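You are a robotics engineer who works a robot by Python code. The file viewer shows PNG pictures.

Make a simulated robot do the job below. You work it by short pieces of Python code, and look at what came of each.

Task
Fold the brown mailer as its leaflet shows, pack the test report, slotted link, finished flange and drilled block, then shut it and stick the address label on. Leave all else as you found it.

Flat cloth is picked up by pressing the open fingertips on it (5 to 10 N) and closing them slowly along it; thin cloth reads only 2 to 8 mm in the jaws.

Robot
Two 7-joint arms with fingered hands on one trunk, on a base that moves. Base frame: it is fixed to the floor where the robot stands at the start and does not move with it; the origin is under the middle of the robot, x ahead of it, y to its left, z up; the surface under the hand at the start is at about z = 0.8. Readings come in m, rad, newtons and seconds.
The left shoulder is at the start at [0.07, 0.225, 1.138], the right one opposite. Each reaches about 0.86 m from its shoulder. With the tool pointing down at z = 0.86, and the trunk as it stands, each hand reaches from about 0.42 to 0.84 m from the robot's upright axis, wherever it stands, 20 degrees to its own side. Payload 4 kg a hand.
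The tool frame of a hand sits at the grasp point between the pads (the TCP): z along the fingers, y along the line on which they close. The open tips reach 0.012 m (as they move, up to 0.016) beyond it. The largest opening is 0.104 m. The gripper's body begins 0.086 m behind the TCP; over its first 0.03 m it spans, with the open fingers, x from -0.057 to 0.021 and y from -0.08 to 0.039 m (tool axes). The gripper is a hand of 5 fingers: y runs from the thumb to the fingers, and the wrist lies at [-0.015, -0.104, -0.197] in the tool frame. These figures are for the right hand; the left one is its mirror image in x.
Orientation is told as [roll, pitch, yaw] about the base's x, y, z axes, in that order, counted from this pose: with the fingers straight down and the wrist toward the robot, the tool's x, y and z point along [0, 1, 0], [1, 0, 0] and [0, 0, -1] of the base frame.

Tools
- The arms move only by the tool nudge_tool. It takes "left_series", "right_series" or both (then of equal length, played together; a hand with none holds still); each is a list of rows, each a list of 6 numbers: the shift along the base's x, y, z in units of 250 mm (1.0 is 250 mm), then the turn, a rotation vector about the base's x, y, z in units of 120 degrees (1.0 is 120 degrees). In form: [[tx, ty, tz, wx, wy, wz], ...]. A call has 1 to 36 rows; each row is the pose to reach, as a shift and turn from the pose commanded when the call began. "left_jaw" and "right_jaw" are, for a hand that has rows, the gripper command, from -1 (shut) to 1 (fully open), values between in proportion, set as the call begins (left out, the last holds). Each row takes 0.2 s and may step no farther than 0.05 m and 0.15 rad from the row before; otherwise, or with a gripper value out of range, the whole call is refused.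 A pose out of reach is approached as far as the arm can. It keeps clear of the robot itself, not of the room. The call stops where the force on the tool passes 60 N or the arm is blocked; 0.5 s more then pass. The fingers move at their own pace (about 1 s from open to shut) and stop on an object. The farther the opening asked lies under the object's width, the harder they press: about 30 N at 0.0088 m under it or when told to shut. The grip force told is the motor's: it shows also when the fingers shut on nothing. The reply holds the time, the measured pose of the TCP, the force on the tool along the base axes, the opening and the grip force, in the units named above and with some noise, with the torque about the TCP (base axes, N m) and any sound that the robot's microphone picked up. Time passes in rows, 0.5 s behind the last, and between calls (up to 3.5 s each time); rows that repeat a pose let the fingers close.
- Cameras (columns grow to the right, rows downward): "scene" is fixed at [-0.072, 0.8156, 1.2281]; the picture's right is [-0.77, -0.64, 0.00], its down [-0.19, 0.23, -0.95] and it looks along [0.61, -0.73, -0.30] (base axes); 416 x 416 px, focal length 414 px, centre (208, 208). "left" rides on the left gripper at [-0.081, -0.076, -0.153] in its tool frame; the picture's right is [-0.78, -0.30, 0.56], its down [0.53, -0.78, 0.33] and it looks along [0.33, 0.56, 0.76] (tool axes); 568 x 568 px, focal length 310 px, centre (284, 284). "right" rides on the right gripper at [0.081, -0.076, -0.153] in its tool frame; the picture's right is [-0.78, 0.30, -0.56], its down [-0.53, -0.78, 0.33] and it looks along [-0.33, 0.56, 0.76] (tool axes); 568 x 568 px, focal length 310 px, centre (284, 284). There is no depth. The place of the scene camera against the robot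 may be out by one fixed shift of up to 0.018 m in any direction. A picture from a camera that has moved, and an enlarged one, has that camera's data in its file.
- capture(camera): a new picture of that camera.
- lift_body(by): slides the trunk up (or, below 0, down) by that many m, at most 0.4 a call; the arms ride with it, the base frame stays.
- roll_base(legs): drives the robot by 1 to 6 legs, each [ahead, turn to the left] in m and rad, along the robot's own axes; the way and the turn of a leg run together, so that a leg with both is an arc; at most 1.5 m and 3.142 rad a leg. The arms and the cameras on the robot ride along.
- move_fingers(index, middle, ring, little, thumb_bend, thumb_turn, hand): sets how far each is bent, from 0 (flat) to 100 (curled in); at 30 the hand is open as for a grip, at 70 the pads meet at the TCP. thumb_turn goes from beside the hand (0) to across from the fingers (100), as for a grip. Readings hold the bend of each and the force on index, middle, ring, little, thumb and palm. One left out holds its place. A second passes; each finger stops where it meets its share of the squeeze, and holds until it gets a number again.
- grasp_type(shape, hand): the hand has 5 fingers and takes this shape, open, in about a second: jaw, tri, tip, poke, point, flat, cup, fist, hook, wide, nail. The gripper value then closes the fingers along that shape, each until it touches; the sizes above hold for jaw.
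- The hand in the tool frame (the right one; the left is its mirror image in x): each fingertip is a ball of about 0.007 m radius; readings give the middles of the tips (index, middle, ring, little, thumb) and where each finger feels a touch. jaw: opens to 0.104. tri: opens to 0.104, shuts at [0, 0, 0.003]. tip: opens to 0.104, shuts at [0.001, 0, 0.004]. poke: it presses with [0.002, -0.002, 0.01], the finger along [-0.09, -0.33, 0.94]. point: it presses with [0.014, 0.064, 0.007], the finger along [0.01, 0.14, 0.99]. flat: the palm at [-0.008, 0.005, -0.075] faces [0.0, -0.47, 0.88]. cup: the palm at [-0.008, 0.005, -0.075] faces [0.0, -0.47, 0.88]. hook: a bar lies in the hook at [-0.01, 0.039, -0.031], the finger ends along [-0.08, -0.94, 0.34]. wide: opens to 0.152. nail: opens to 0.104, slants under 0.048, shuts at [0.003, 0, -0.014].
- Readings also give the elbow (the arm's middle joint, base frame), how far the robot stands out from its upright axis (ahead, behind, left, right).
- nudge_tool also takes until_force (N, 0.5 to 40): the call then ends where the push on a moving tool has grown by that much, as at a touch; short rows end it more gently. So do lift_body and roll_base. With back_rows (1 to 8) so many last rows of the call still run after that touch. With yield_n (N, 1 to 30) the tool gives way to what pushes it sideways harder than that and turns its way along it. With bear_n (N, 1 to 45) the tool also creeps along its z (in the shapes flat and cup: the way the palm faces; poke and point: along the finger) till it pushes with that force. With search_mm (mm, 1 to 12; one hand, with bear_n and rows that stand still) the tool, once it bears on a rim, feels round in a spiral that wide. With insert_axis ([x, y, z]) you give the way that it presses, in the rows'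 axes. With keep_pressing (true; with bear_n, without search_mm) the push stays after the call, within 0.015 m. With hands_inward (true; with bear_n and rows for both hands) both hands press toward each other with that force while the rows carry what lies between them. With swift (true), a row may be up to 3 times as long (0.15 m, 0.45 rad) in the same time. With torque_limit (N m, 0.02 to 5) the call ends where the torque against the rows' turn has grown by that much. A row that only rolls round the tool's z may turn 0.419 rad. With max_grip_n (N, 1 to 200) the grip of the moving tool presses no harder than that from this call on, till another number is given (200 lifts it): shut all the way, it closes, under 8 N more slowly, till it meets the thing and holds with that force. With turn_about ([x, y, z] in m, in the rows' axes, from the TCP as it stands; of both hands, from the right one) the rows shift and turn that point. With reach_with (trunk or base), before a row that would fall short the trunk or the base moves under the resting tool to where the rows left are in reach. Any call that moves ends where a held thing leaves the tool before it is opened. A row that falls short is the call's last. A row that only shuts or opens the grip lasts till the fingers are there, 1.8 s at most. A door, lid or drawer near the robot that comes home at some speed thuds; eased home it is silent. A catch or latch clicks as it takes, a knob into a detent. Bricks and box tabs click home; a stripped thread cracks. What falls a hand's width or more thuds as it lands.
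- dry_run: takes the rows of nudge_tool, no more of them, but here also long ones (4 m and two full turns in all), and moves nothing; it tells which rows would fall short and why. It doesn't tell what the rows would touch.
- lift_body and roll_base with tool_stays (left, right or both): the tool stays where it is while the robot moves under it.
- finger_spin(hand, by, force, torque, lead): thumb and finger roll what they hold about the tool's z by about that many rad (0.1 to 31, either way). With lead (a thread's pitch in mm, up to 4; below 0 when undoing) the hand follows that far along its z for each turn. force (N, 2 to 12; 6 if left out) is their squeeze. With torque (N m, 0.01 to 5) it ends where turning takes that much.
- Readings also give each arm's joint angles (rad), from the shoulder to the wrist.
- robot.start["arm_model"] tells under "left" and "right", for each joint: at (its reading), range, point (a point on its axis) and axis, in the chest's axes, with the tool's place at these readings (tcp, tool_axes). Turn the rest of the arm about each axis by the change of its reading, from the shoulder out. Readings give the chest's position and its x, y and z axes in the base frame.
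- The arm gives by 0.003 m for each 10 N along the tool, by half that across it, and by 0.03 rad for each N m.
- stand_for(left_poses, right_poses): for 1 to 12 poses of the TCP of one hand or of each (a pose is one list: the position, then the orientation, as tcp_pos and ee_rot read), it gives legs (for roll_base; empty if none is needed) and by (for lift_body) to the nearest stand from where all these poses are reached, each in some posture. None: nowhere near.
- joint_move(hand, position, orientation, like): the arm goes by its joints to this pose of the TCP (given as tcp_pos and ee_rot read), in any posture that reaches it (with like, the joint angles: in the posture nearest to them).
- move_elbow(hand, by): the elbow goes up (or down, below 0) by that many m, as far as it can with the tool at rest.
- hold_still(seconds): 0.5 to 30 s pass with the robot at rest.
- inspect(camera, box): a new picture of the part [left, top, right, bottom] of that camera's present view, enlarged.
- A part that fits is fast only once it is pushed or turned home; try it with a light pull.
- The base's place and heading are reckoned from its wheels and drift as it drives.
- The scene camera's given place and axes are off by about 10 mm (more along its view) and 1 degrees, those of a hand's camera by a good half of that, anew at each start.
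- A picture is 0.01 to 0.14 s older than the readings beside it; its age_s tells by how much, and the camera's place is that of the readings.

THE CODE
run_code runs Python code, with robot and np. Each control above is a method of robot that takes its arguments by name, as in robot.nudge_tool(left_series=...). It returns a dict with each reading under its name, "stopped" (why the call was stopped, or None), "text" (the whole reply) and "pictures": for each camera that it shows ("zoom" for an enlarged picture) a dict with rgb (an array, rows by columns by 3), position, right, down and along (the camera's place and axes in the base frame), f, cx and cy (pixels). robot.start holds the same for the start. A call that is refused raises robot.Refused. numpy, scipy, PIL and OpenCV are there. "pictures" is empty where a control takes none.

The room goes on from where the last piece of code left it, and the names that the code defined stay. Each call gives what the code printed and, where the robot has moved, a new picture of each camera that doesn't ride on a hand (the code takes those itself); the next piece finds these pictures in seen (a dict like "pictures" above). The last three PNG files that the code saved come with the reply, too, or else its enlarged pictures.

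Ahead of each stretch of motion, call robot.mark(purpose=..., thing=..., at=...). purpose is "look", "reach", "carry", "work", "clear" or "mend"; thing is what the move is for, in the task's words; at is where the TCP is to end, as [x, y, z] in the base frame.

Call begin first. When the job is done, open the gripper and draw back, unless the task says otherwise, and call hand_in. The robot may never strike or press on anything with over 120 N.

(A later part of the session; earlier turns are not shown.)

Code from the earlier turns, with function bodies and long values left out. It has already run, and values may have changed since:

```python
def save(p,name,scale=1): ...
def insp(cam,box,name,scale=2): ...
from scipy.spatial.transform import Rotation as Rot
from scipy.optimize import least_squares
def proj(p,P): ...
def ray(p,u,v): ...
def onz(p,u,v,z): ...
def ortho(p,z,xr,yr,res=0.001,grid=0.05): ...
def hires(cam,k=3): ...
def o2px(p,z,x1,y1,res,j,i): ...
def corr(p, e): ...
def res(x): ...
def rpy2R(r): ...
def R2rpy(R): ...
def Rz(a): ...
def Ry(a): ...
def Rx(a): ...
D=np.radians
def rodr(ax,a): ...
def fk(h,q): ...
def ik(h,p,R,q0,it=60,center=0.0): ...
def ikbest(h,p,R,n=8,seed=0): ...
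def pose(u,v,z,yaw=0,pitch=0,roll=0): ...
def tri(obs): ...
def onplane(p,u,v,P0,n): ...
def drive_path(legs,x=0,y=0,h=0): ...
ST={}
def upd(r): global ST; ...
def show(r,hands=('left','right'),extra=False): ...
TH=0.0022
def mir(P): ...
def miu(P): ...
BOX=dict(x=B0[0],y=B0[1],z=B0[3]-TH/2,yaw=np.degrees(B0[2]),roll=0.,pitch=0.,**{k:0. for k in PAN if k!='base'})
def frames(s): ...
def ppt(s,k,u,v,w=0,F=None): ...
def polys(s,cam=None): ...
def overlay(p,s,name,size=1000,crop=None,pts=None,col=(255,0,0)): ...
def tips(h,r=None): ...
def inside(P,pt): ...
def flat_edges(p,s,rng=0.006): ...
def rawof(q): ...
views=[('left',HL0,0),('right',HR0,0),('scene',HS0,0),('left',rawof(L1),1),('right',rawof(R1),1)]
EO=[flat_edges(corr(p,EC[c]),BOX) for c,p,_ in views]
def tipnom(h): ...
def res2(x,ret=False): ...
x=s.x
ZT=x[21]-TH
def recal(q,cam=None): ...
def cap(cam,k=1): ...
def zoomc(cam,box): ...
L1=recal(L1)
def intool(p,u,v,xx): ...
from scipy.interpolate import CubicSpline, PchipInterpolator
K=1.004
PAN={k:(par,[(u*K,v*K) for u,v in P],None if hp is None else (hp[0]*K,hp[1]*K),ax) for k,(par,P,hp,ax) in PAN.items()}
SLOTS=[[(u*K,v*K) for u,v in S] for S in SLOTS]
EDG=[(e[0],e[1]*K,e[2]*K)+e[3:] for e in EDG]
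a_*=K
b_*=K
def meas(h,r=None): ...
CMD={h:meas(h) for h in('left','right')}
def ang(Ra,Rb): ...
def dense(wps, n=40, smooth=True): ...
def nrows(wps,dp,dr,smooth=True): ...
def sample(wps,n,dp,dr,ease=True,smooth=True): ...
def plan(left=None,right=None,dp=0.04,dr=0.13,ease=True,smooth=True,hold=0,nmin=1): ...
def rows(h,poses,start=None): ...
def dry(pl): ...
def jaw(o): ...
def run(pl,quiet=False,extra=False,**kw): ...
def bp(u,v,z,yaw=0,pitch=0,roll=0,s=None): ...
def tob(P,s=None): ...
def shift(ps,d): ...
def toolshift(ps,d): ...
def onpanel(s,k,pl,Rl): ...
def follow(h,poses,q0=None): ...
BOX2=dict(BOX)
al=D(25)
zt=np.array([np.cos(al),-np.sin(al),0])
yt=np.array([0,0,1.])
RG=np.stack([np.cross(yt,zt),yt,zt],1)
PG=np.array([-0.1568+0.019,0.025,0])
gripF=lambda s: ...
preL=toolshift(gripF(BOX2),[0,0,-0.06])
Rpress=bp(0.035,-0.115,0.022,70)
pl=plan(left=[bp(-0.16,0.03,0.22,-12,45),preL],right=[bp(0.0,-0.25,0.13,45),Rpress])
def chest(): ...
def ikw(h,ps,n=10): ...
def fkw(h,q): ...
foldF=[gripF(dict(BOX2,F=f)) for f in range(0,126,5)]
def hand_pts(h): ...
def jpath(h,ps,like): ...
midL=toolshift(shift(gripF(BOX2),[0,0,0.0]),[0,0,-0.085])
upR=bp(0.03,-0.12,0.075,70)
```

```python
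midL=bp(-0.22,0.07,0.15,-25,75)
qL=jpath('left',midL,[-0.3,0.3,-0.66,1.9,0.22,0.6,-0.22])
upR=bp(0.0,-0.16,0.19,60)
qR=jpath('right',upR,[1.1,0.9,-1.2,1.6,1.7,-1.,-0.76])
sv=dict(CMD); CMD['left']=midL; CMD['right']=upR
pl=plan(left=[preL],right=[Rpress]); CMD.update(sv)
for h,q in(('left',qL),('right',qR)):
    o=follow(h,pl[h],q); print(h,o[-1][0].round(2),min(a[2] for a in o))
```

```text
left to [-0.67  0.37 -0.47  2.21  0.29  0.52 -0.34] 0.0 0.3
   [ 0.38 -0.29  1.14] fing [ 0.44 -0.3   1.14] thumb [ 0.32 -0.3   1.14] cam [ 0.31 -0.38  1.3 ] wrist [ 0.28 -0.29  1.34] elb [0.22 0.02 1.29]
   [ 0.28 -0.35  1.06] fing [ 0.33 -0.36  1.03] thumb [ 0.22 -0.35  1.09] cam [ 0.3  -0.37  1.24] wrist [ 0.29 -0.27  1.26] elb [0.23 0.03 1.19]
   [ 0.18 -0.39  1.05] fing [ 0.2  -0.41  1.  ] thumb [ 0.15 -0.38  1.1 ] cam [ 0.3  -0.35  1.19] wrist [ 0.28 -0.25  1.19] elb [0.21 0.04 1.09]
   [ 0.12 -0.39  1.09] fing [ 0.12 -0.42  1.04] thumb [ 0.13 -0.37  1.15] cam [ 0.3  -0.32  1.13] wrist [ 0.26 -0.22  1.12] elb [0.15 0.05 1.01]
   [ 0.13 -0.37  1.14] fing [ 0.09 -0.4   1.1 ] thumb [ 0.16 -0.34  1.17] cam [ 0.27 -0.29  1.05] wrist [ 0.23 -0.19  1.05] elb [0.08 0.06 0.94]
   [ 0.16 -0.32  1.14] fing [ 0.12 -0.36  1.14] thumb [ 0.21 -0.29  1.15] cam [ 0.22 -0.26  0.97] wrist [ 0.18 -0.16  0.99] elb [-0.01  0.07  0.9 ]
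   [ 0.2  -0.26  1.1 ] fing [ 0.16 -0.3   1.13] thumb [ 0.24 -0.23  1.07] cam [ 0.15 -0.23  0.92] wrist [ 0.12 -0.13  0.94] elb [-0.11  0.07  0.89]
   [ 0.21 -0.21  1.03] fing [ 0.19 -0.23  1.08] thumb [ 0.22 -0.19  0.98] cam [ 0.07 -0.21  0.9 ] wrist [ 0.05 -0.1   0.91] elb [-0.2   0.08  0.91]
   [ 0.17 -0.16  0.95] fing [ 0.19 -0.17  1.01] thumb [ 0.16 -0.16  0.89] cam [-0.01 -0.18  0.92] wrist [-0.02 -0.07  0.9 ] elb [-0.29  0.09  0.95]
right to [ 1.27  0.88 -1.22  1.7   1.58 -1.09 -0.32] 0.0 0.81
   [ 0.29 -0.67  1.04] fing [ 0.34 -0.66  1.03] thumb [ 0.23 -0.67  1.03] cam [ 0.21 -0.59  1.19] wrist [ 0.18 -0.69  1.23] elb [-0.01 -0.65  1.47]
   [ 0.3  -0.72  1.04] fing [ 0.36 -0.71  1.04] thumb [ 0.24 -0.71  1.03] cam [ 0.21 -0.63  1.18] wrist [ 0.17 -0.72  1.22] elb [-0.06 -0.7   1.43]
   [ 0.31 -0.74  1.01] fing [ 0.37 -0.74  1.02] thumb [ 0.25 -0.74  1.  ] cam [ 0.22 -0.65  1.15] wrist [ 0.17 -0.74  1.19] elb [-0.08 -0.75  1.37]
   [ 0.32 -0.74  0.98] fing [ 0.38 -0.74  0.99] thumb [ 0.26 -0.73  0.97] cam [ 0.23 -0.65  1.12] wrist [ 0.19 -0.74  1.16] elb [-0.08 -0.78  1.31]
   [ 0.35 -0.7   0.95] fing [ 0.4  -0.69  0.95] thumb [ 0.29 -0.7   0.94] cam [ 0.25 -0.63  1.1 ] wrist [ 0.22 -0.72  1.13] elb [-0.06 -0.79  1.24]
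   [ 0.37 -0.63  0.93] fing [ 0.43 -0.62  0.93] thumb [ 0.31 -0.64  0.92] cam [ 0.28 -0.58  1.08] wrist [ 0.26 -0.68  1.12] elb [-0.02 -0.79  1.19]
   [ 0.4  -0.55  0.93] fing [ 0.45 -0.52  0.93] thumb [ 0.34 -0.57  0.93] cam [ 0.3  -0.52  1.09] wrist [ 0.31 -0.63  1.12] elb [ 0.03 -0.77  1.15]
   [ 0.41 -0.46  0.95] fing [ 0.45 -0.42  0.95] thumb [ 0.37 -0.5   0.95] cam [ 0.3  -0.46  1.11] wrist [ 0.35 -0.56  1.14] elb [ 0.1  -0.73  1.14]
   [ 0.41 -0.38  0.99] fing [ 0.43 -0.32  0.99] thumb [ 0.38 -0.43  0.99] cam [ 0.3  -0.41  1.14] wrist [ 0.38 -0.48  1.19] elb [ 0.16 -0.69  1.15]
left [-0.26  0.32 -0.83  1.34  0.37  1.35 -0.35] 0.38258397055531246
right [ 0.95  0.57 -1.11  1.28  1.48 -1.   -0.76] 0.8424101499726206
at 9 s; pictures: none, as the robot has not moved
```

```python
def jm(h,ps,like):
    r=upd(robot.joint_move(hand=h,position=ps[0].round(4).tolist(),orientation=R2rpy(ps[1]).round(4).tolist(),like=np.round(like,3).tolist())); CMD[h]=ps; show(r,(h,),True); return r
def mark(purpose,thing,ps): robot.mark(purpose=purpose,thing=thing,at=np.round(ps[0] if isinstance(ps,tuple) else ps,3).tolist())
mark('reach','brown mailer',preL)
jm('left',midL,qL)
upR=bp(0.0,-0.16,0.23,60)
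qR=jpath('right',upR,qR)
```

```text
Traceback (most recent call last):
  File "code23", line 6, in <module>
    jm('left',midL,qL)
    ~~^^^^^^^^^^^^^^^^
  File "code23", line 3, in jm
    r=upd(robot.joint_move(hand=h,position=ps[0].round(4).tolist(),orientation=R2rpy(ps[1]).round(4).tolist(),like=np.round(like,3).tolist())); CMD[h]=ps; show(r,(h,),True); return r
          ~~~~~~~~~~~~~~~~^^^^^^^^^^^^^^^^^^^^^^^^^^^^^^^^^^^^^^^^^^^^^^^^^^^^^^^^^^^^^^^^^^^^^^^^^^^^^^^^^^^^^^^^^^^^^^^^^^^^^^^^^^^^^^^^^^^
Refused: it found no way there; nothing moved
at 9 s; pictures: scene
```

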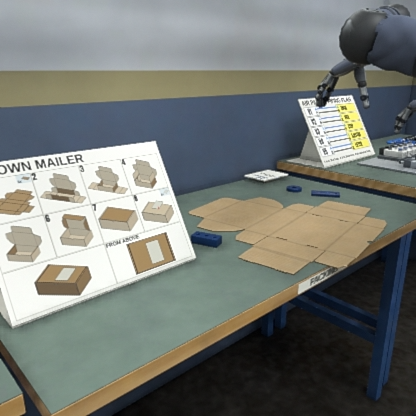

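```python
def jdev(h,q0,q1):
    P=np.array([fkw(h,q0+(q1-q0)*t)[0] for t in np.linspace(0,1,13)]); d=P[-1]-P[0]; t=np.clip((P-P[0])@d/(d@d),0,1)
    return np.linalg.norm(P-P[0]-np.outer(t,d),axis=1).max(),np.linalg.norm(np.diff(P,axis=0),axis=1).sum(),min(P[0,2],P[-1,2])-P[:,2].min()
rng=np.random.default_rng(1); q0=np.array(ST['left_joint angles']); c,C=chest(); cand=[]
for i in range(260):
    prm=(rng.uniform(-0.24,-0.08),rng.uniform(-0.02,0.16),rng.uniform(0.12,0.33),rng.uniform(-55,0),rng.uniform(15,95),rng.uniform(-40,40))
    ps=bp(*prm); t=rng.uniform(0.25,1)
    q,e,m,P=ik('left',C.T@(ps[0]-c),C.T@ps[1],q0+(np.array([-0.3,0.4,-0.66,1.9,0.22,0.6,-0.22])-q0)*t)
    if e>1e-3 or m<0.15: continue
    dv,ln,sink=jdev('left',q0,q)
    if dv>0.12 or sink>0.03: continue
    sv=CMD['left']; CMD['left']=ps; pl=plan(left=[preL],dp=0.05,dr=0.15,ease=False); CMD['left']=sv
    o=follow('left',pl['left'],q); mm=min(a[2] for a in o)
    if max(a[1] for a in o)>2e-3 or mm<0.15: continue
    Q=np.array([q0,q]+[a[0] for a in o])
    cand.append((ln+np.linalg.norm(ps[0]-preL[0])+0.05*np.abs(np.diff(Q,axis=0)).sum(),dv,mm,prm,q,o[-1][0]))
cand.sort(key=lambda a:a[0])
for a in cand[:8]: print(round(a[0],2),round(a[1],2),round(a[2],2),np.round(a[3],2),a[4].round(2),a[5].round(2))
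```

```text
1.19 0.11 0.41 [ -0.22   0.04   0.17 -51.23  73.84  36.89] [-0.02  0.98 -0.81  2.22 -0.01  0.49 -0.02] [-0.26  0.31 -0.81  1.34  0.36  1.34 -0.34]
at 9 s; pictures: none, as the robot has not moved
```

```python
midL=bp(*cand[0][3]); qL=jpath('left',midL,cand[0][4])
upR=bp(0.0,-0.18,0.23,50)
qR=jpath('right',upR,[1.2,1.15,-1.2,1.75,1.58,-0.8,0.0]); print(jdev('right',np.array(ST['right_joint angles']),qR))
```

```text
left to [-0.02  0.98 -0.81  2.22 -0.01  0.49 -0.02] 0.0 0.29
   [ 0.38 -0.29  1.14] fing [ 0.44 -0.3   1.14] thumb [ 0.32 -0.3   1.14] cam [ 0.31 -0.38  1.3 ] wrist [ 0.28 -0.29  1.34] elb [0.22 0.02 1.29]
   [ 0.32 -0.32  1.07] fing [ 0.37 -0.32  1.04] thumb [ 0.27 -0.32  1.1 ] cam [ 0.33 -0.34  1.26] wrist [ 0.3  -0.24  1.28] elb [0.22 0.05 1.21]
   [ 0.26 -0.33  1.04] fing [ 0.29 -0.33  1.  ] thumb [ 0.22 -0.33  1.09] cam [ 0.35 -0.3   1.2 ] wrist [ 0.31 -0.2   1.21] elb [0.21 0.09 1.14]
   [ 0.21 -0.33  1.04] fing [ 0.22 -0.34  0.99] thumb [ 0.2  -0.33  1.1 ] cam [ 0.36 -0.24  1.13] wrist [ 0.3  -0.15  1.15] elb [0.17 0.12 1.08]
   [ 0.19 -0.32  1.05] fing [ 0.18 -0.33  1.  ] thumb [ 0.22 -0.3   1.11] cam [ 0.34 -0.19  1.05] wrist [ 0.28 -0.11  1.09] elb [0.12 0.15 1.03]
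   [ 0.19 -0.29  1.06] fing [ 0.15 -0.32  1.02] thumb [ 0.24 -0.27  1.09] cam [ 0.29 -0.15  0.97] wrist [ 0.24 -0.07  1.03] elb [0.07 0.18 1.  ]
   [ 0.2  -0.25  1.04] fing [ 0.15 -0.29  1.03] thumb [ 0.25 -0.23  1.04] cam [ 0.21 -0.11  0.91] wrist [ 0.19 -0.04  0.99] elb [0.   0.21 0.98]
   [ 0.19 -0.22  1.01] fing [ 0.15 -0.26  1.03] thumb [ 0.24 -0.19  0.98] cam [ 0.12 -0.09  0.89] wrist [ 0.14 -0.01  0.96] elb [-0.06  0.23  0.99]
   [ 0.17 -0.19  0.96] fing [ 0.15 -0.22  1.01] thumb [ 0.19 -0.15  0.92] cam [ 0.04 -0.07  0.9 ] wrist [0.09 0.02 0.95] elb [-0.11  0.26  1.01]
right to [ 1.36  0.94 -1.23  1.77  1.54 -1.12 -0.1 ] 0.0 0.75
   [ 0.29 -0.67  1.04] fing [ 0.34 -0.66  1.03] thumb [ 0.23 -0.67  1.03] cam [ 0.21 -0.59  1.19] wrist [ 0.18 -0.69  1.23] elb [-0.01 -0.65  1.47]
   [ 0.3  -0.71  1.04] fing [ 0.36 -0.71  1.04] thumb [ 0.24 -0.71  1.03] cam [ 0.21 -0.63  1.18] wrist [ 0.17 -0.72  1.22] elb [-0.06 -0.7   1.43]
   [ 0.31 -0.74  1.02] fing [ 0.37 -0.74  1.03] thumb [ 0.25 -0.73  1.01] cam [ 0.22 -0.65  1.16] wrist [ 0.17 -0.74  1.2 ] elb [-0.09 -0.75  1.38]
   [ 0.32 -0.73  1.  ] fing [ 0.38 -0.74  1.  ] thumb [ 0.27 -0.72  0.98] cam [ 0.23 -0.65  1.14] wrist [ 0.18 -0.74  1.17] elb [-0.09 -0.77  1.31]
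   [ 0.35 -0.7   0.97] fing [ 0.41 -0.7   0.98] thumb [ 0.29 -0.69  0.96] cam [ 0.26 -0.62  1.12] wrist [ 0.21 -0.72  1.15] elb [-0.07 -0.79  1.25]
   [ 0.38 -0.64  0.96] fing [ 0.43 -0.62  0.96] thumb [ 0.32 -0.64  0.95] cam [ 0.28 -0.58  1.11] wrist [ 0.26 -0.68  1.14] elb [-0.03 -0.79  1.2 ]
   [ 0.4  -0.56  0.96] fing [ 0.45 -0.53  0.97] thumb [ 0.34 -0.57  0.96] cam [ 0.3  -0.53  1.12] wrist [ 0.3  -0.63  1.15] elb [ 0.02 -0.77  1.17]
   [ 0.41 -0.47  0.99] fing [ 0.46 -0.44  0.99] thumb [ 0.36 -0.51  0.99] cam [ 0.31 -0.47  1.15] wrist [ 0.34 -0.56  1.18] elb [ 0.09 -0.74  1.16]
   [ 0.41 -0.39  1.03] fing [ 0.44 -0.34  1.03] thumb [ 0.38 -0.44  1.03] cam [ 0.3  -0.41  1.18] wrist [ 0.36 -0.49  1.23] elb [ 0.15 -0.7   1.17]
(np.float64(0.10258070185605257), np.float64(0.48952439910355655), np.float64(0.07195065802391876))
at 9 s; pictures: none, as the robot has not moved
```

```python
mark('reach','brown mailer',preL)
jm('left',midL,qL)
mark('reach','brown mailer',Rpress)
try: jm('right',upR,qR)
except robot.Refused as e: print('refused',e)
```

```text
t 12.8 stopped: None
  left p [ 0.1717 -0.1857  0.964 ] rpy [  64.3  -50.1 -117.1] F [-1.2, -0.6, -1.1] T [0.02, -0.04, 0.01] op 0.1036 g 0.1 ff [0.0, 0.0, 0.1, 0.0, 0.1, 0.0]
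    q [-0.024, 0.984, -0.81, 2.222, -0.007, 0.485, -0.021] elbow [-0.1051, 0.2572, 1.009] bend [30.0, 30.0, 30.0, 30.0, 30.0, 97.0] 
    tips [[-0.0064, 0.0582, 0.0028], [0.0112, 0.0584, 0.0039], [0.0274, 0.0602, -0.0002], [0.0431, 0.0561, -0.0194], [0.0001, -0.0598, 0.0016]]
t 16.6 stopped: None
  right p [ 0.4116 -0.3951  1.0275] rpy [ 0.1  0.3 53.8] F [0.4, -0.1, 0.4] T [0.01, -0.03, 0.01] op 0.1038 g 0.1 ff [0.0, 0.1, 0.0, 0.0, 0.1, 0.0]
    q [1.347, 0.935, -1.211, 1.763, 1.534, -1.133, -0.098] elbow [0.1434, -0.7025, 1.166] bend [30.0, 30.0, 30.0, 30.0, 30.0, 97.0] 
    tips [[0.0071, 0.057, 0.0023], [-0.0102, 0.059, 0.0035], [-0.0283, 0.0588, 0.0], [-0.0434, 0.0565, -0.0188], [0.0, -0.0589, 0.0015]]
at 17 s; pictures: scene
```

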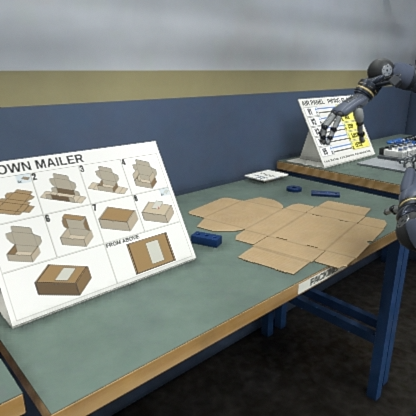

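```python
R2=cap('right',3); overlay(R2,BOX,'a.png',900)
pl=plan(left=[preL],right=[Rpress]); dry(pl)
r=run(pl,left_jaw=jaw(0.05),extra=True)
R3=cap('right',3); overlay(R3,BOX,'b.png',900,pts=[(P,0.007) for P in tips('left')])
L3=cap('left',1); overlay(L3,BOX,'c.png',700)
```

```text
every row is in reach
left fingertips at the last pose, as now bent (base frame): [[0.172, -0.187, 0.858], [0.179, -0.172, 0.859], [0.182, -0.154, 0.86], [0.169, -0.133, 0.857], [0.174, -0.181, 0.741]]
right fingertips at the last pose, as now bent (base frame): [[0.452, -0.27, 0.818], [0.468, -0.274, 0.817], [0.485, -0.279, 0.821], [0.499, -0.285, 0.84], [0.425, -0.384, 0.819]]
  err left [1.2 0.3 0.8] 0.1
  err right [0.1 1.  0.4] 0.2
t 18.8 stopped: None
  left p [ 0.1729 -0.18    0.801 ] rpy [ 145.7  -89.9 -166.7] F [-0.2, 0.0, -0.5] T [-0.02, 0.02, 0.03] op 0.0486 g 0.1 ff [0.0, 0.0, 0.0, 0.0, 0.0, 0.0]
    q [-0.323, 0.255, -0.684, 1.346, 0.236, 1.314, -0.258] elbow [-0.1906, 0.0558, 0.8949] bend [51.0, 51.0, 50.0, 50.0, 51.0, 100.0] 
    tips [[-0.0055, 0.0323, 0.0041], [0.0108, 0.0311, 0.0041], [0.0267, 0.0326, 0.0001], [0.042, 0.035, -0.0127], [0.0003, -0.0336, 0.0031]]
  right p [ 0.4416 -0.3268  0.8215] rpy [ 0.1 -0.1 74.1] F [0.4, 0.2, -0.3] T [0.01, -0.02, -0.03] op 0.1038 g 0.1 ff [0.1, 0.0, 0.0, 0.0, 0.0, 0.0]
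    q [1.047, 0.597, -1.281, 1.279, 1.602, -0.918, -0.766] elbow [0.1824, -0.6155, 1.0692] bend [30.0, 30.0, 30.0, 30.0, 30.0, 97.0] 
    tips [[0.0071, 0.057, 0.0023], [-0.0102, 0.059, 0.0035], [-0.0283, 0.0588, 0.0], [-0.0434, 0.0565, -0.0188], [0.0, -0.0589, 0.0015]]
   left joints allow a turn about the tool's z of : [4.887, -5.934]
   right joints allow a turn about the tool's z of : [3.491, -1.047]
  >> ["left joints allow a turn about the tool's z of: [4.887, -5.934]", "right joints allow a turn about the tool's z of: [3.491, -1.047]"]
at 19 s; pictures: scene, a.png, b.png, c.png
```

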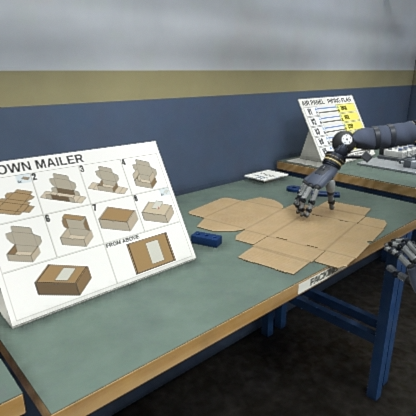

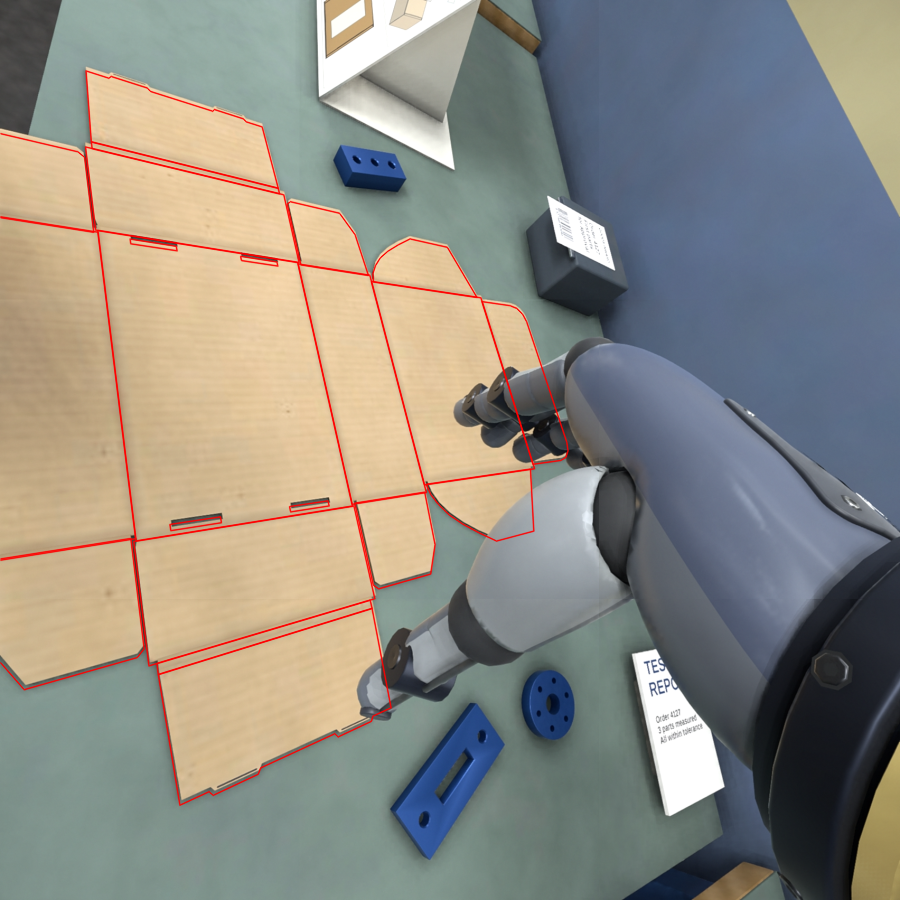

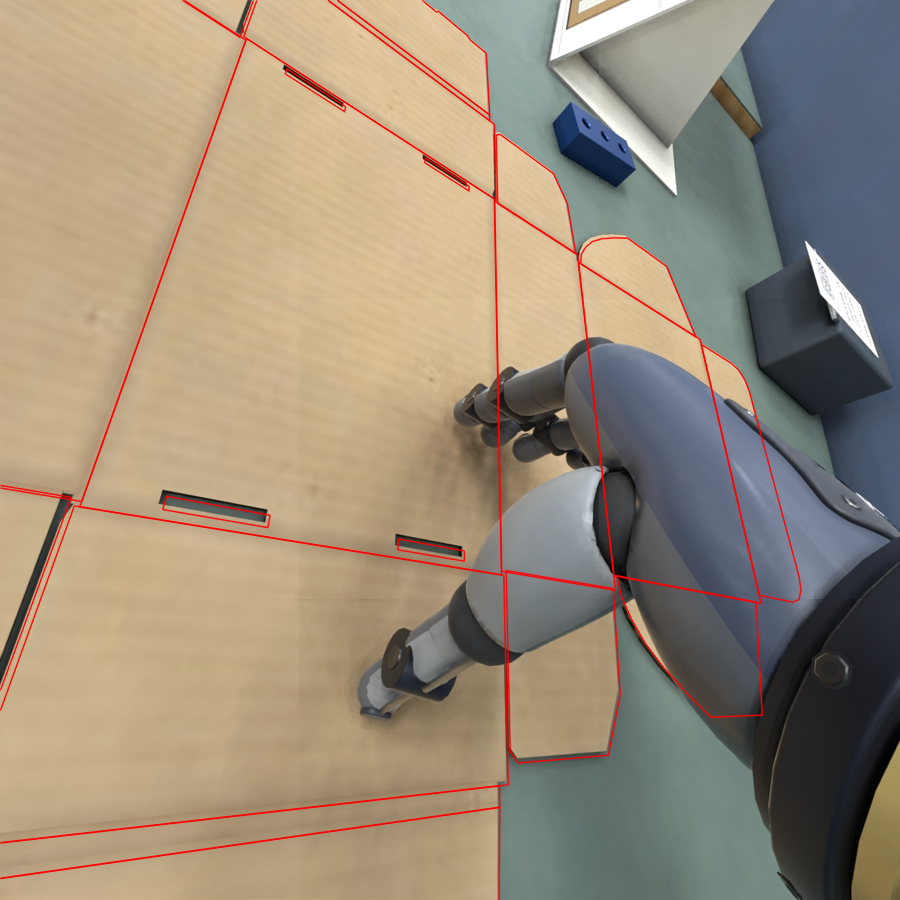

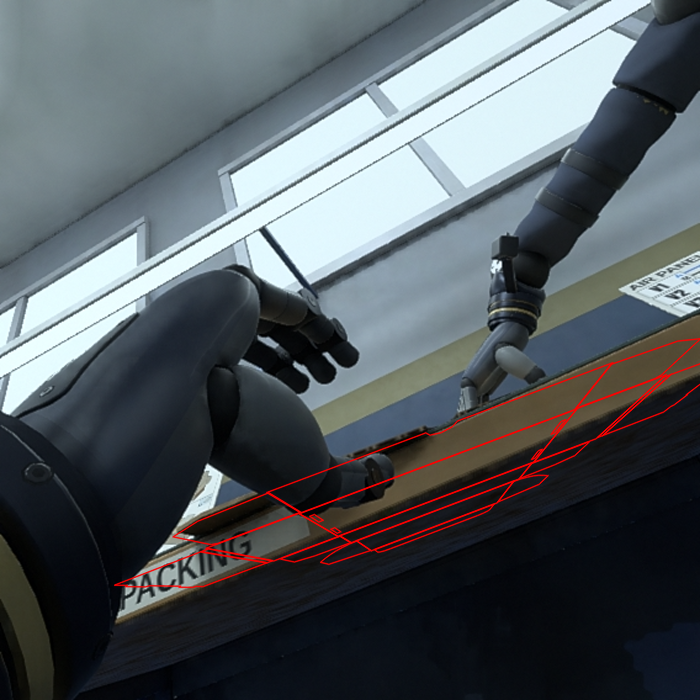

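```python
tgt=shift(CMD['right'],[0,0,-0.02])
mark('reach','brown mailer',shift(CMD['right'],[0,0,-0.011]))
r=run(plan(right=[tgt],dp=0.004,ease=False),until_force=4)
print(tips('right').round(4),ZT)
views+= [('right',rawof(R2),1),('right',rawof(R3),1)]
EO+=[flat_edges(R2,BOX),flat_edges(R3,BOX)]; print([len(e) for e in EO])
```

```text
resync right 0.0133 0.004
t 20.1 stopped: stopped in row 4 (right hand): the force on the tool changed by as much as was asked; the commanded pose now lies on the row's line, as far along as the tool got
  right p [ 0.442  -0.328   0.8144] rpy [ 0.  -0.2 73.9] F [0.5, 0.0, 1.4] T [0.02, -0.01, -0.03] op 0.1038 g 0.1 ff [0.1, 1.0, 0.0, 0.0, 0.1, 0.0]
   right_touch : [None, [-0.009, 0.0618, 0.0121], None, None, None]
   right joints allow a turn about the tool's z of : [3.491, -1.047]
  >> ["right joints allow a turn about the tool's z of: [3.491, -1.047]", "stopped in row 4 (right hand): the force on the tool changed by as much as was asked; the commanded pose now lies on the row's line, as far along as the tool got"]
[[ 0.451  -0.2713  0.8123]
 [ 0.4682 -0.2741  0.8111]
 [ 0.4855 -0.2793  0.8146]
 [ 0.4993 -0.2858  0.8334]
 [ 0.4257 -0.3846  0.8127]] 0.7990911105720389
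[65, 66, 115, 123, 43, 93, 48]
at 20 s; pictures: scene
```

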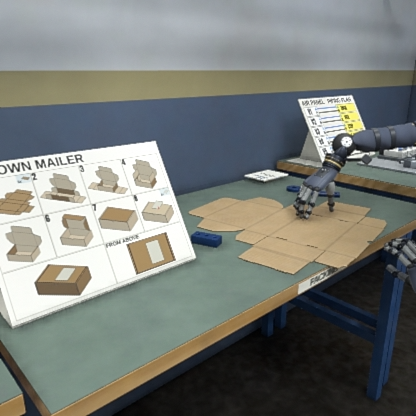

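```python
def res3(x): return np.r_[res2(x),(x[21]-0.8022)/0.0005]
x0=np.r_[x,np.zeros(6*len(views)-(len(x)-26))]; x0[25]=1
s=least_squares(res3,x0,loss='soft_l1',x_scale=0.003); x=s.x
print(x[:18].reshape(3,6)); print(x[18:26]); a,b=res2(x,True); print(np.median(np.abs(a))*0.8,b*8); print(x[26:].reshape(-1,6)*1000)
EC={'left':x[0:6].copy(),'right':x[6:12].copy(),'scene':x[12:18].copy()}
SCD=np.array([x[22],x[23],0.]); SCY=x[24]
BOX.update(x=x[18]+x[22],y=x[19]+x[23],yaw=np.degrees(x[20]+x[24]),z=x[21]-TH/2); ZT=x[21]-TH; print(BOX)
d=-0.032*np.array([np.cos(D(BOX['yaw'])),np.sin(D(BOX['yaw'])),0])
tgt=shift(CMD['right'],d); mark('work','brown mailer',tgt)
pl=plan(right=[tgt],dp=0.009); pl['right']=[CMD['right']]*3+pl['right']
r=run(pl,bear_n=8,keep_pressing=True)
```

```text
[[-0.002   0.0044 -0.0055 -0.0042  0.0027  0.0016]
 [ 0.0032  0.0046 -0.0034  0.0077 -0.0002 -0.009 ]
 [ 0.0155  0.0007 -0.0007 -0.0113 -0.0163 -0.0043]]
[ 0.3999 -0.2152  0.0675  0.8021 -0.0019  0.0008  0.0003  1.0043]
0.19691716393686015 [  7.4181  -4.5791   4.7381  -2.8327   2.177    1.2378  -1.5788   2.7624  -2.6321  -3.4941  -2.6715  -2.2191   0.3272   0.1674   9.5249 -19.0551]
[[-0.4458 -0.1134 -0.1094 -0.2827 -0.2235  0.0567]
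 [-0.0438  0.2885  0.1276 -0.6965  0.2648 -0.2004]
 [ 0.0165  0.0012 -0.0013 -0.04   -0.0491 -0.0184]
 [ 0.0148  0.2181  0.1038  0.1491 -0.0407 -0.0876]
 [-0.368  -0.381  -0.0366  0.8922 -1.1031 -0.2293]
 [-0.1934  1.3769 -0.6935 -0.4674 -0.1303  0.0704]
 [ 0.7864  0.1294  0.094  -0.0118  0.6637  0.3483]]
{'x': np.float64(0.3979183278034166), 'y': np.float64(-0.2143597005562095), 'z': np.float64(0.8010083322792345), 'yaw': np.float64(3.881199057876459), 'roll': 0.0, 'pitch': 0.0, 'F': 0.0, 'B': 0.0, 'eFL': 0.0, 'eFR': 0.0, 'eBL': 0.0, 'eBR': 0.0, 'lid': 0.0, 'fL': 0.0, 'fR': 0.0, 'tk': 0.0, 'sL': 0.0, 'pL': 0.0, 'iL': 0.0, 'sR': 0.0, 'pR': 0.0, 'iR': 0.0}
  resync right 0.004 0.016
t 22.2 stopped: None
  right p [ 0.4122 -0.3276  0.8122] rpy [-0.5 -1.  73.8] F [2.9, 1.4, 7.7] T [0.33, -0.18, -0.06] op 0.0987 g 0.0 ff [0.0, 6.2, 0.0, 0.1, 0.8, 0.0]
   right_touch : [None, [-0.0078, 0.0632, 0.0112], None, None, [-0.0009, -0.0601, 0.0076]]
   right joints allow a turn about the tool's z of : [3.491, -2.094]
  >> ["right joints allow a turn about the tool's z of: [3.491, -2.094]"]
at 22 s; pictures: scene
```

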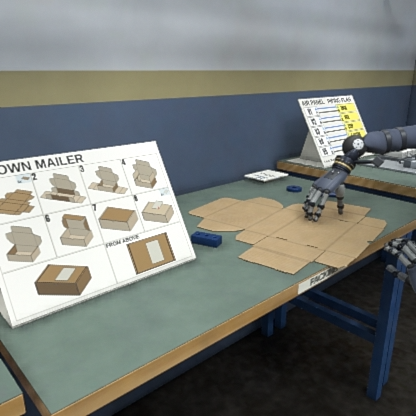

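```python
def fitflat(cams,s,rng=0.008):
    s=dict(s)
    for it in range(3):
        eos=[flat_edges(p,s,rng if it==0 else 0.004) for p in cams]
        def f(x):
            Rb=Rz(x[2]); r=[]
            for p,eo in zip(cams,eos):
                for k,u,v,nu,nv,uv in eo:
                    P=Rb.T@(onz(p,uv[0],uv[1],s['z']+TH/2)-[x[0],x[1],0]); r.append((P[0]-u)*nu+(P[1]-v)*nv)
            return np.array(r)*1000
        o=least_squares(f,[s['x'],s['y'],D(s['yaw'])],loss='soft_l1',x_scale=0.01); s.update(x=o.x[0],y=o.x[1],yaw=np.degrees(o.x[2]))
    print([len(e) for e in eos],np.median(np.abs(o.fun)).round(2),{k:round(float(s[k]),4) for k in('x','y','yaw')}); return s
R4=cap('right',3); S4=zoomc('scene',[180,150,400,370])
g=dict(BOX); g['x']-=0.029; g['y']-=0.001
s1=fitflat([R4],g); s2=fitflat([S4],g); BOX=fitflat([R4,S4],s2)
overlay(R4,BOX,'a.png',800); overlay(S4,BOX,'b.png',800)
xe=lambda y:0.2731+0.1277*y
P=ppt(BOX,'F',-0.1568,0.025); print('overhang',xe(P[1])-P[0])
```

```text
[5] 0.19 {'x': 0.4547, 'y': -0.2082, 'yaw': 4.8829}
code17:31: RuntimeWarning: invalid value encountered in scalar divide
  w=dg[i-4:i+5].clip(0)**2; ii=(w*np.arange(i-4,i+5)).sum()/w.sum()
Traceback (most recent call last):
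  File "code30", line 16, in <module>
    s1=fitflat([R4],g); s2=fitflat([S4],g); BOX=fitflat([R4,S4],s2)
                           ~~~~~~~^^^^^^^^
  File "code30", line 12, in fitflat
    o=least_squares(f,[s['x'],s['y'],D(s['yaw'])],loss='soft_l1',x_scale=0.01); s.update(x=o.x[0],y=o.x[1],yaw=np.degrees(o.x[2]))
ValueError: Residuals are not finite in the initial point.
at 22 s; pictures: 139_zoom.png, 140_zoom.png, 141_zoom.png
```

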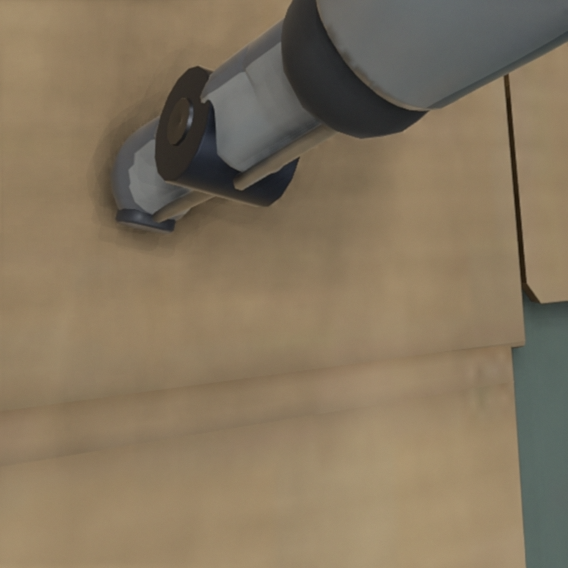

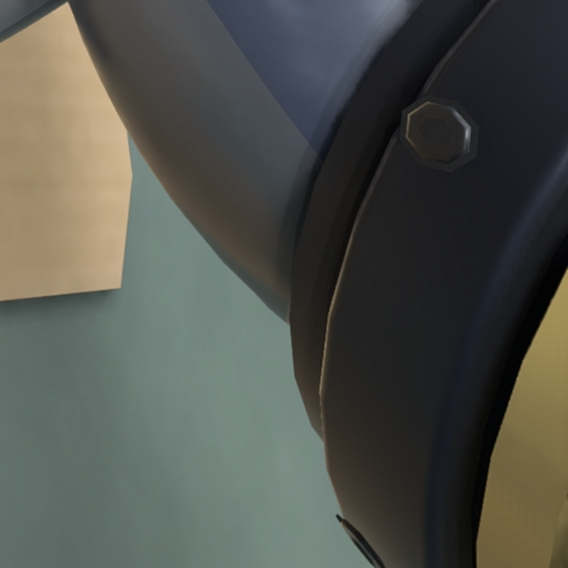

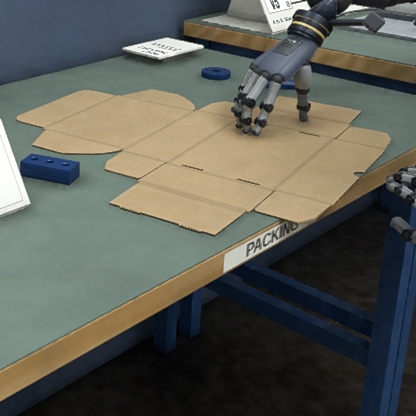

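```python
_fe=flat_edges
def flat_edges(p,s,rng=0.006):
    with np.errstate(all='ignore'): return [e for e in _fe(p,s,rng) if np.isfinite(e[5]).all()]
BOX=fitflat([R4,S4],g,0.015)
overlay(R4,BOX,'a.png',700); overlay(S4,BOX,'b.png',800)
xe=lambda y:0.2731+0.1277*y
P=ppt(BOX,'F',-0.1568,0.025); print('overhang',xe(P[1])-P[0])
```

```text
[11, 13] 1.11 {'x': 0.3729, 'y': -0.2157, 'yaw': 3.9887}
overhang 0.03256857339868069
at 22 s; pictures: a.png, b.png
```

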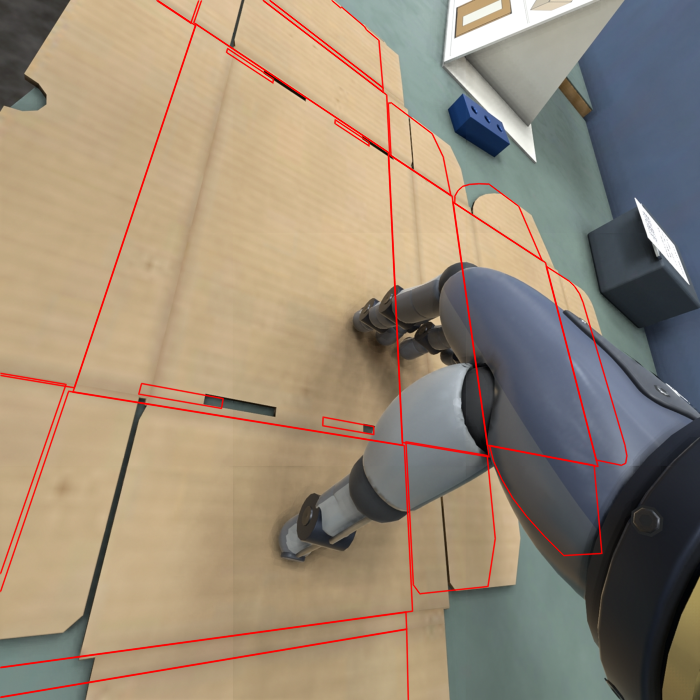

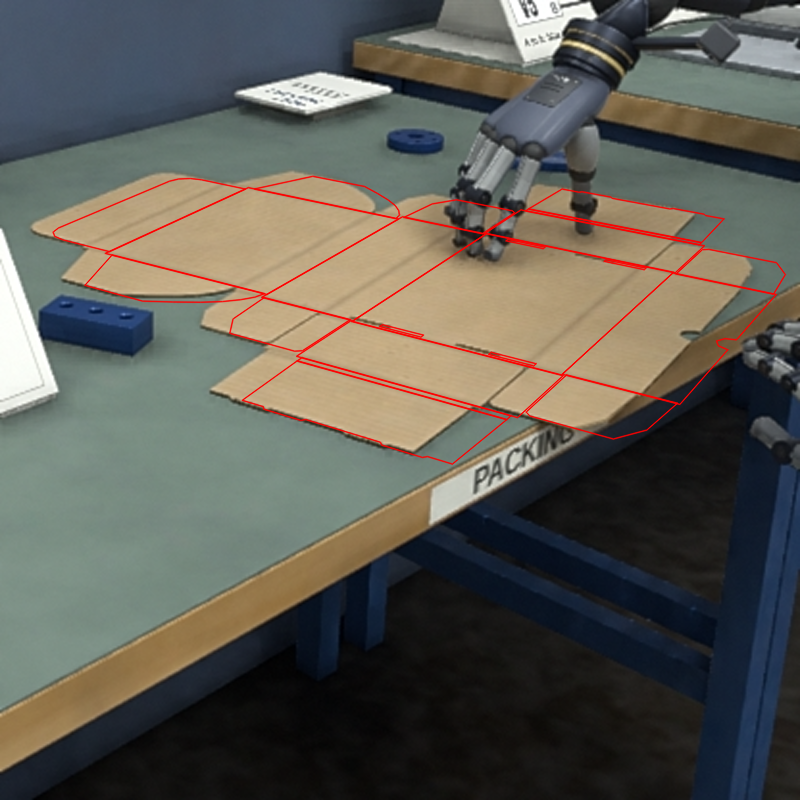

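```python
g=dict(BOX,x=0.398,y=-0.2144,yaw=3.88)
BOX=fitflat([R4,S4],g,0.008); _=fitflat([R4],g,0.008)
qa=overlay(recal(L1),None,'a.png',1000)
e1=onz(qa,160,932,ZT); e2=onz(qa,995,866,ZT); sl=(e1[0]-e2[0])/(e1[1]-e2[1]); x00=e2[0]-sl*e2[1]; print(x00,sl)
xe=lambda y:x00+sl*y
for v in(0.025,0.09,0.105):
    P=ppt(BOX,'F',-0.1568,v); print(v,'overhang',xe(P[1])-P[0])
PG=np.array([-0.1568+0.007,0.102,0.0005])
al=D(20); zt=np.array([np.cos(al),-np.sin(al),0]); RG=np.stack([np.cross(yt,zt),yt,zt],1)
G0=gripF(BOX); print(G0[0],xe(G0[0][1])-G0[0][0])
pl=plan(left=[toolshift(G0,[0,0,-0.04]),G0],dp=0.025); dry(pl)
o=follow('left',pl['left']+[gripF(dict(BOX,F=f)) for f in range(0,126,5)]); print(min(a[2] for a in o),max(a[1] for a in o))
overlay(S4,BOX,'a.png',700,crop=[0.4,0.25,1,0.85],pts=[(G0[0],0.002),([xe(-0.1),-0.1,ZT],0.001),([xe(-0.05),-0.05,ZT],0.001),([xe(0.05),0.05,ZT],0.001)]);
```

```text
[46, 89] 0.64 {'x': 0.3985, 'y': -0.2141, 'yaw': 3.9165}
[52] 0.47 {'x': 0.3991, 'y': -0.2125, 'yaw': 3.8737}
0.27233162997750066 0.1274593297355387
0.025 overhang 0.006492176868888061
0.09 overhang 0.019197377789222314
0.105 overhang 0.022129347232376362
[ 0.2421 -0.1226  0.8015] 0.014620241916322968
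every row is in reach
left fingertips at the last pose, as now bent (base frame): [[0.244, -0.129, 0.834], [0.249, -0.112, 0.834], [0.249, -0.096, 0.835], [0.242, -0.078, 0.837], [0.245, -0.123, 0.769]]
0.24184915540216734 9.372826759972323e-06
at 22 s; pictures: scene, a.png
```

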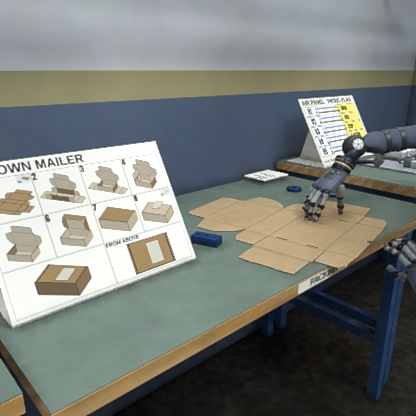

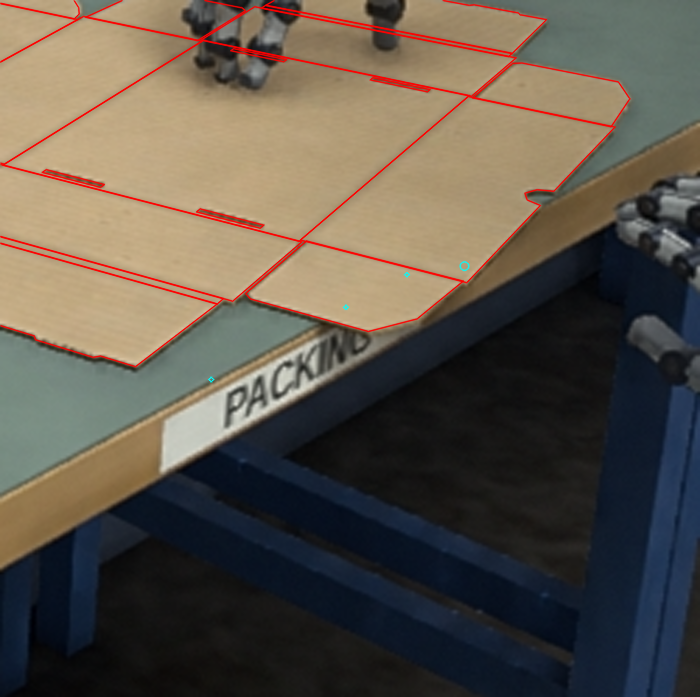

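```python
mark('reach','brown mailer front wall',G0)
P1=toolshift(G0,[0,0,-0.012])
r=run(plan(left=[toolshift(G0,[0,0,-0.04]),P1],dp=0.03),left_jaw=jaw(0.03))
r=run(plan(left=[G0],dp=0.005,ease=False),until_force=4)
if not r['stopped']:
    r=run({'left':[CMD['left']]},left_jaw=-1,max_grip_n=15,extra=True)
S=zoomc('scene',[300,200,416,316]); overlay(S,BOX,'a.png',700);
```

```text
err left [-0.9  2.3  1.2] 0.2
t 23.9 stopped: None
  left p [ 0.2297 -0.1169  0.8027] rpy [ 142.   -89.8 -158.1] F [0.1, 0.6, 0.0] T [0.02, 0.03, 0.03] op 0.0291 g 0.1 ff [0.0, 0.0, 0.0, 0.1, 0.0, 0.0]
   right_touch : [None, [-0.0088, 0.0626, 0.0121], None, None, [0.0021, -0.0557, 0.0096]]
   left joints allow a turn about the tool's z of : [5.061, -3.142]
  >> ["left joints allow a turn about the tool's z of: [5.061, -3.142]"]
  err left [-0.8  1.2  1.4] 0.2
t 25.2 stopped: None
  left p [ 0.2413 -0.1214  0.8029] rpy [ 143.1  -89.8 -159.2] F [0.7, -1.1, -0.2] T [-0.03, -0.04, -0.01] op 0.0291 g 0.0 ff [0.0, 0.1, 0.0, 0.0, 0.1, 0.1]
   right_touch : [None, [-0.0088, 0.0625, 0.0125], None, None, [0.0018, -0.0561, 0.0092]]
   left joints allow a turn about the tool's z of : [5.061, -3.142]
  >> ["left joints allow a turn about the tool's z of: [5.061, -3.142]"]
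  err left [-1.4  1.3  1.1] 0.4
t 26.9 stopped: None
  left p [ 0.2407 -0.1213  0.8026] rpy [ 134.6  -89.6 -150.6] F [1.2, -0.7, 3.6] T [0.15, -0.04, 0.05] op 0.0 g 15.0 ff [2.2, 2.6, 1.8, 2.8, 5.9, 0.0]
    q [-0.218, 0.272, -0.586, 1.299, 0.309, 1.269, -0.201] elbow [-0.159, 0.064, 0.8891] bend [70.0, 70.0, 70.0, 71.0, 70.0, 100.0] 
    tips [[-0.006, 0.0046, 0.0036], [0.011, 0.006, 0.0047], [0.0286, 0.0049, 0.0007], [0.0422, 0.0046, -0.0126], [0.0, -0.0083, 0.003]]
   left_touch : [[-0.0062, -0.0001, 0.0036], [0.0112, 0.0, 0.0039], [0.0273, -0.0001, 0.0009], [0.043, -0.0006, -0.0119], [0.0003, -0.0033, 0.0028]]
   right_touch : [None, [-0.0101, 0.0604, 0.0118], None, None, None]
   left joints allow a turn about the tool's z of : [5.061, -3.142]
  >> ["left joints allow a turn about the tool's z of: [5.061, -3.142]"]
at 27 s; pictures: scene, a.png
```

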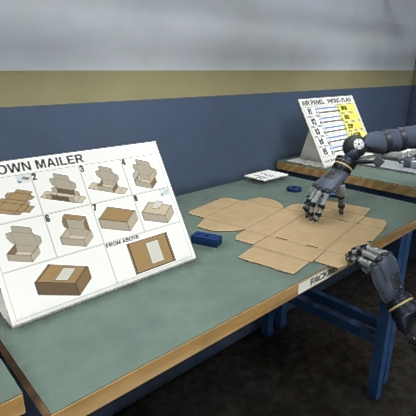

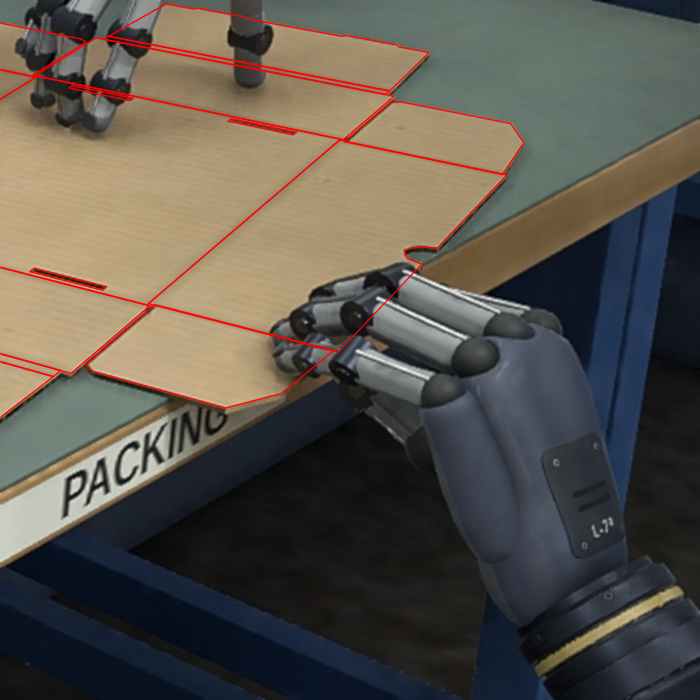

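```python
def arcF(f0,f1,step=7.0,s=None):
    s=s or BOX; n=max(1,int(np.ceil(abs(f1-f0)/step))); return [gripF(dict(s,F=f)) for f in np.linspace(f0,f1,n+1)[1:]]
A=arcF(0,75,6); mark('work','brown mailer front wall',gripF(dict(BOX,F=115)))
r=run({'left':A},extra=True); show(r,('right',))
BOX['F']=75
S=zoomc('scene',[250,140,416,306]); overlay(S,BOX,'a.png',800); overlay(cap('right'),BOX,'b.png',700);
```

```text
err left [-2.8  0.6  1.2] 0.3
t 31.4 stopped: None
  left p [ 0.2923 -0.1183  0.8709] rpy [-19.9 -15.1   3.6] F [-1.7, 1.7, -1.5] T [0.06, -0.05, -0.11] op 0.0 g 15.1 ff [3.0, 4.8, 3.8, 0.1, 14.2, 0.1]
    q [-0.112, 0.222, -0.311, 2.267, 0.101, -1.119, 0.515] elbow [-0.1197, 0.056, 0.8828] bend [71.0, 70.0, 71.0, 72.0, 69.0, 100.0] 
    tips [[-0.0057, 0.0035, 0.0028], [0.011, 0.006, 0.0047], [0.0279, 0.0042, 0.0001], [0.043, 0.0024, -0.0131], [0.0, -0.0083, 0.003]]
   left_touch : [[-0.0054, -0.0013, 0.0034], [0.0112, 0.0002, 0.0049], [0.0273, -0.0013, 0.0007], None, [-0.0007, -0.004, 0.0019]]
   right_touch : [None, [-0.0064, 0.0606, 0.012], None, None, [0.0032, -0.06, 0.0094]]
   left joints allow a turn about the tool's z of : [5.411, -0.524]
  >> ["left joints allow a turn about the tool's z of: [5.411, -0.524]"]
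t 31.4 stopped: None
  right p [ 0.411  -0.3286  0.814 ] rpy [-0.4 -1.  73.7] F [3.2, -0.9, 6.9] T [0.26, -0.16, -0.14] op 0.0941 g 0.2 ff [0.1, 5.8, 0.0, 0.1, 1.2, 0.0]
   left_touch : [[-0.0054, -0.0013, 0.0034], [0.0112, 0.0002, 0.0049], [0.0273, -0.0013, 0.0007], None, [-0.0007, -0.004, 0.0019]]
   right_touch : [None, [-0.0064, 0.0606, 0.012], None, None, [0.0032, -0.06, 0.0094]]
   left joints allow a turn about the tool's z of : [5.411, -0.524]
at 33 s; pictures: scene, a.png, b.png
```

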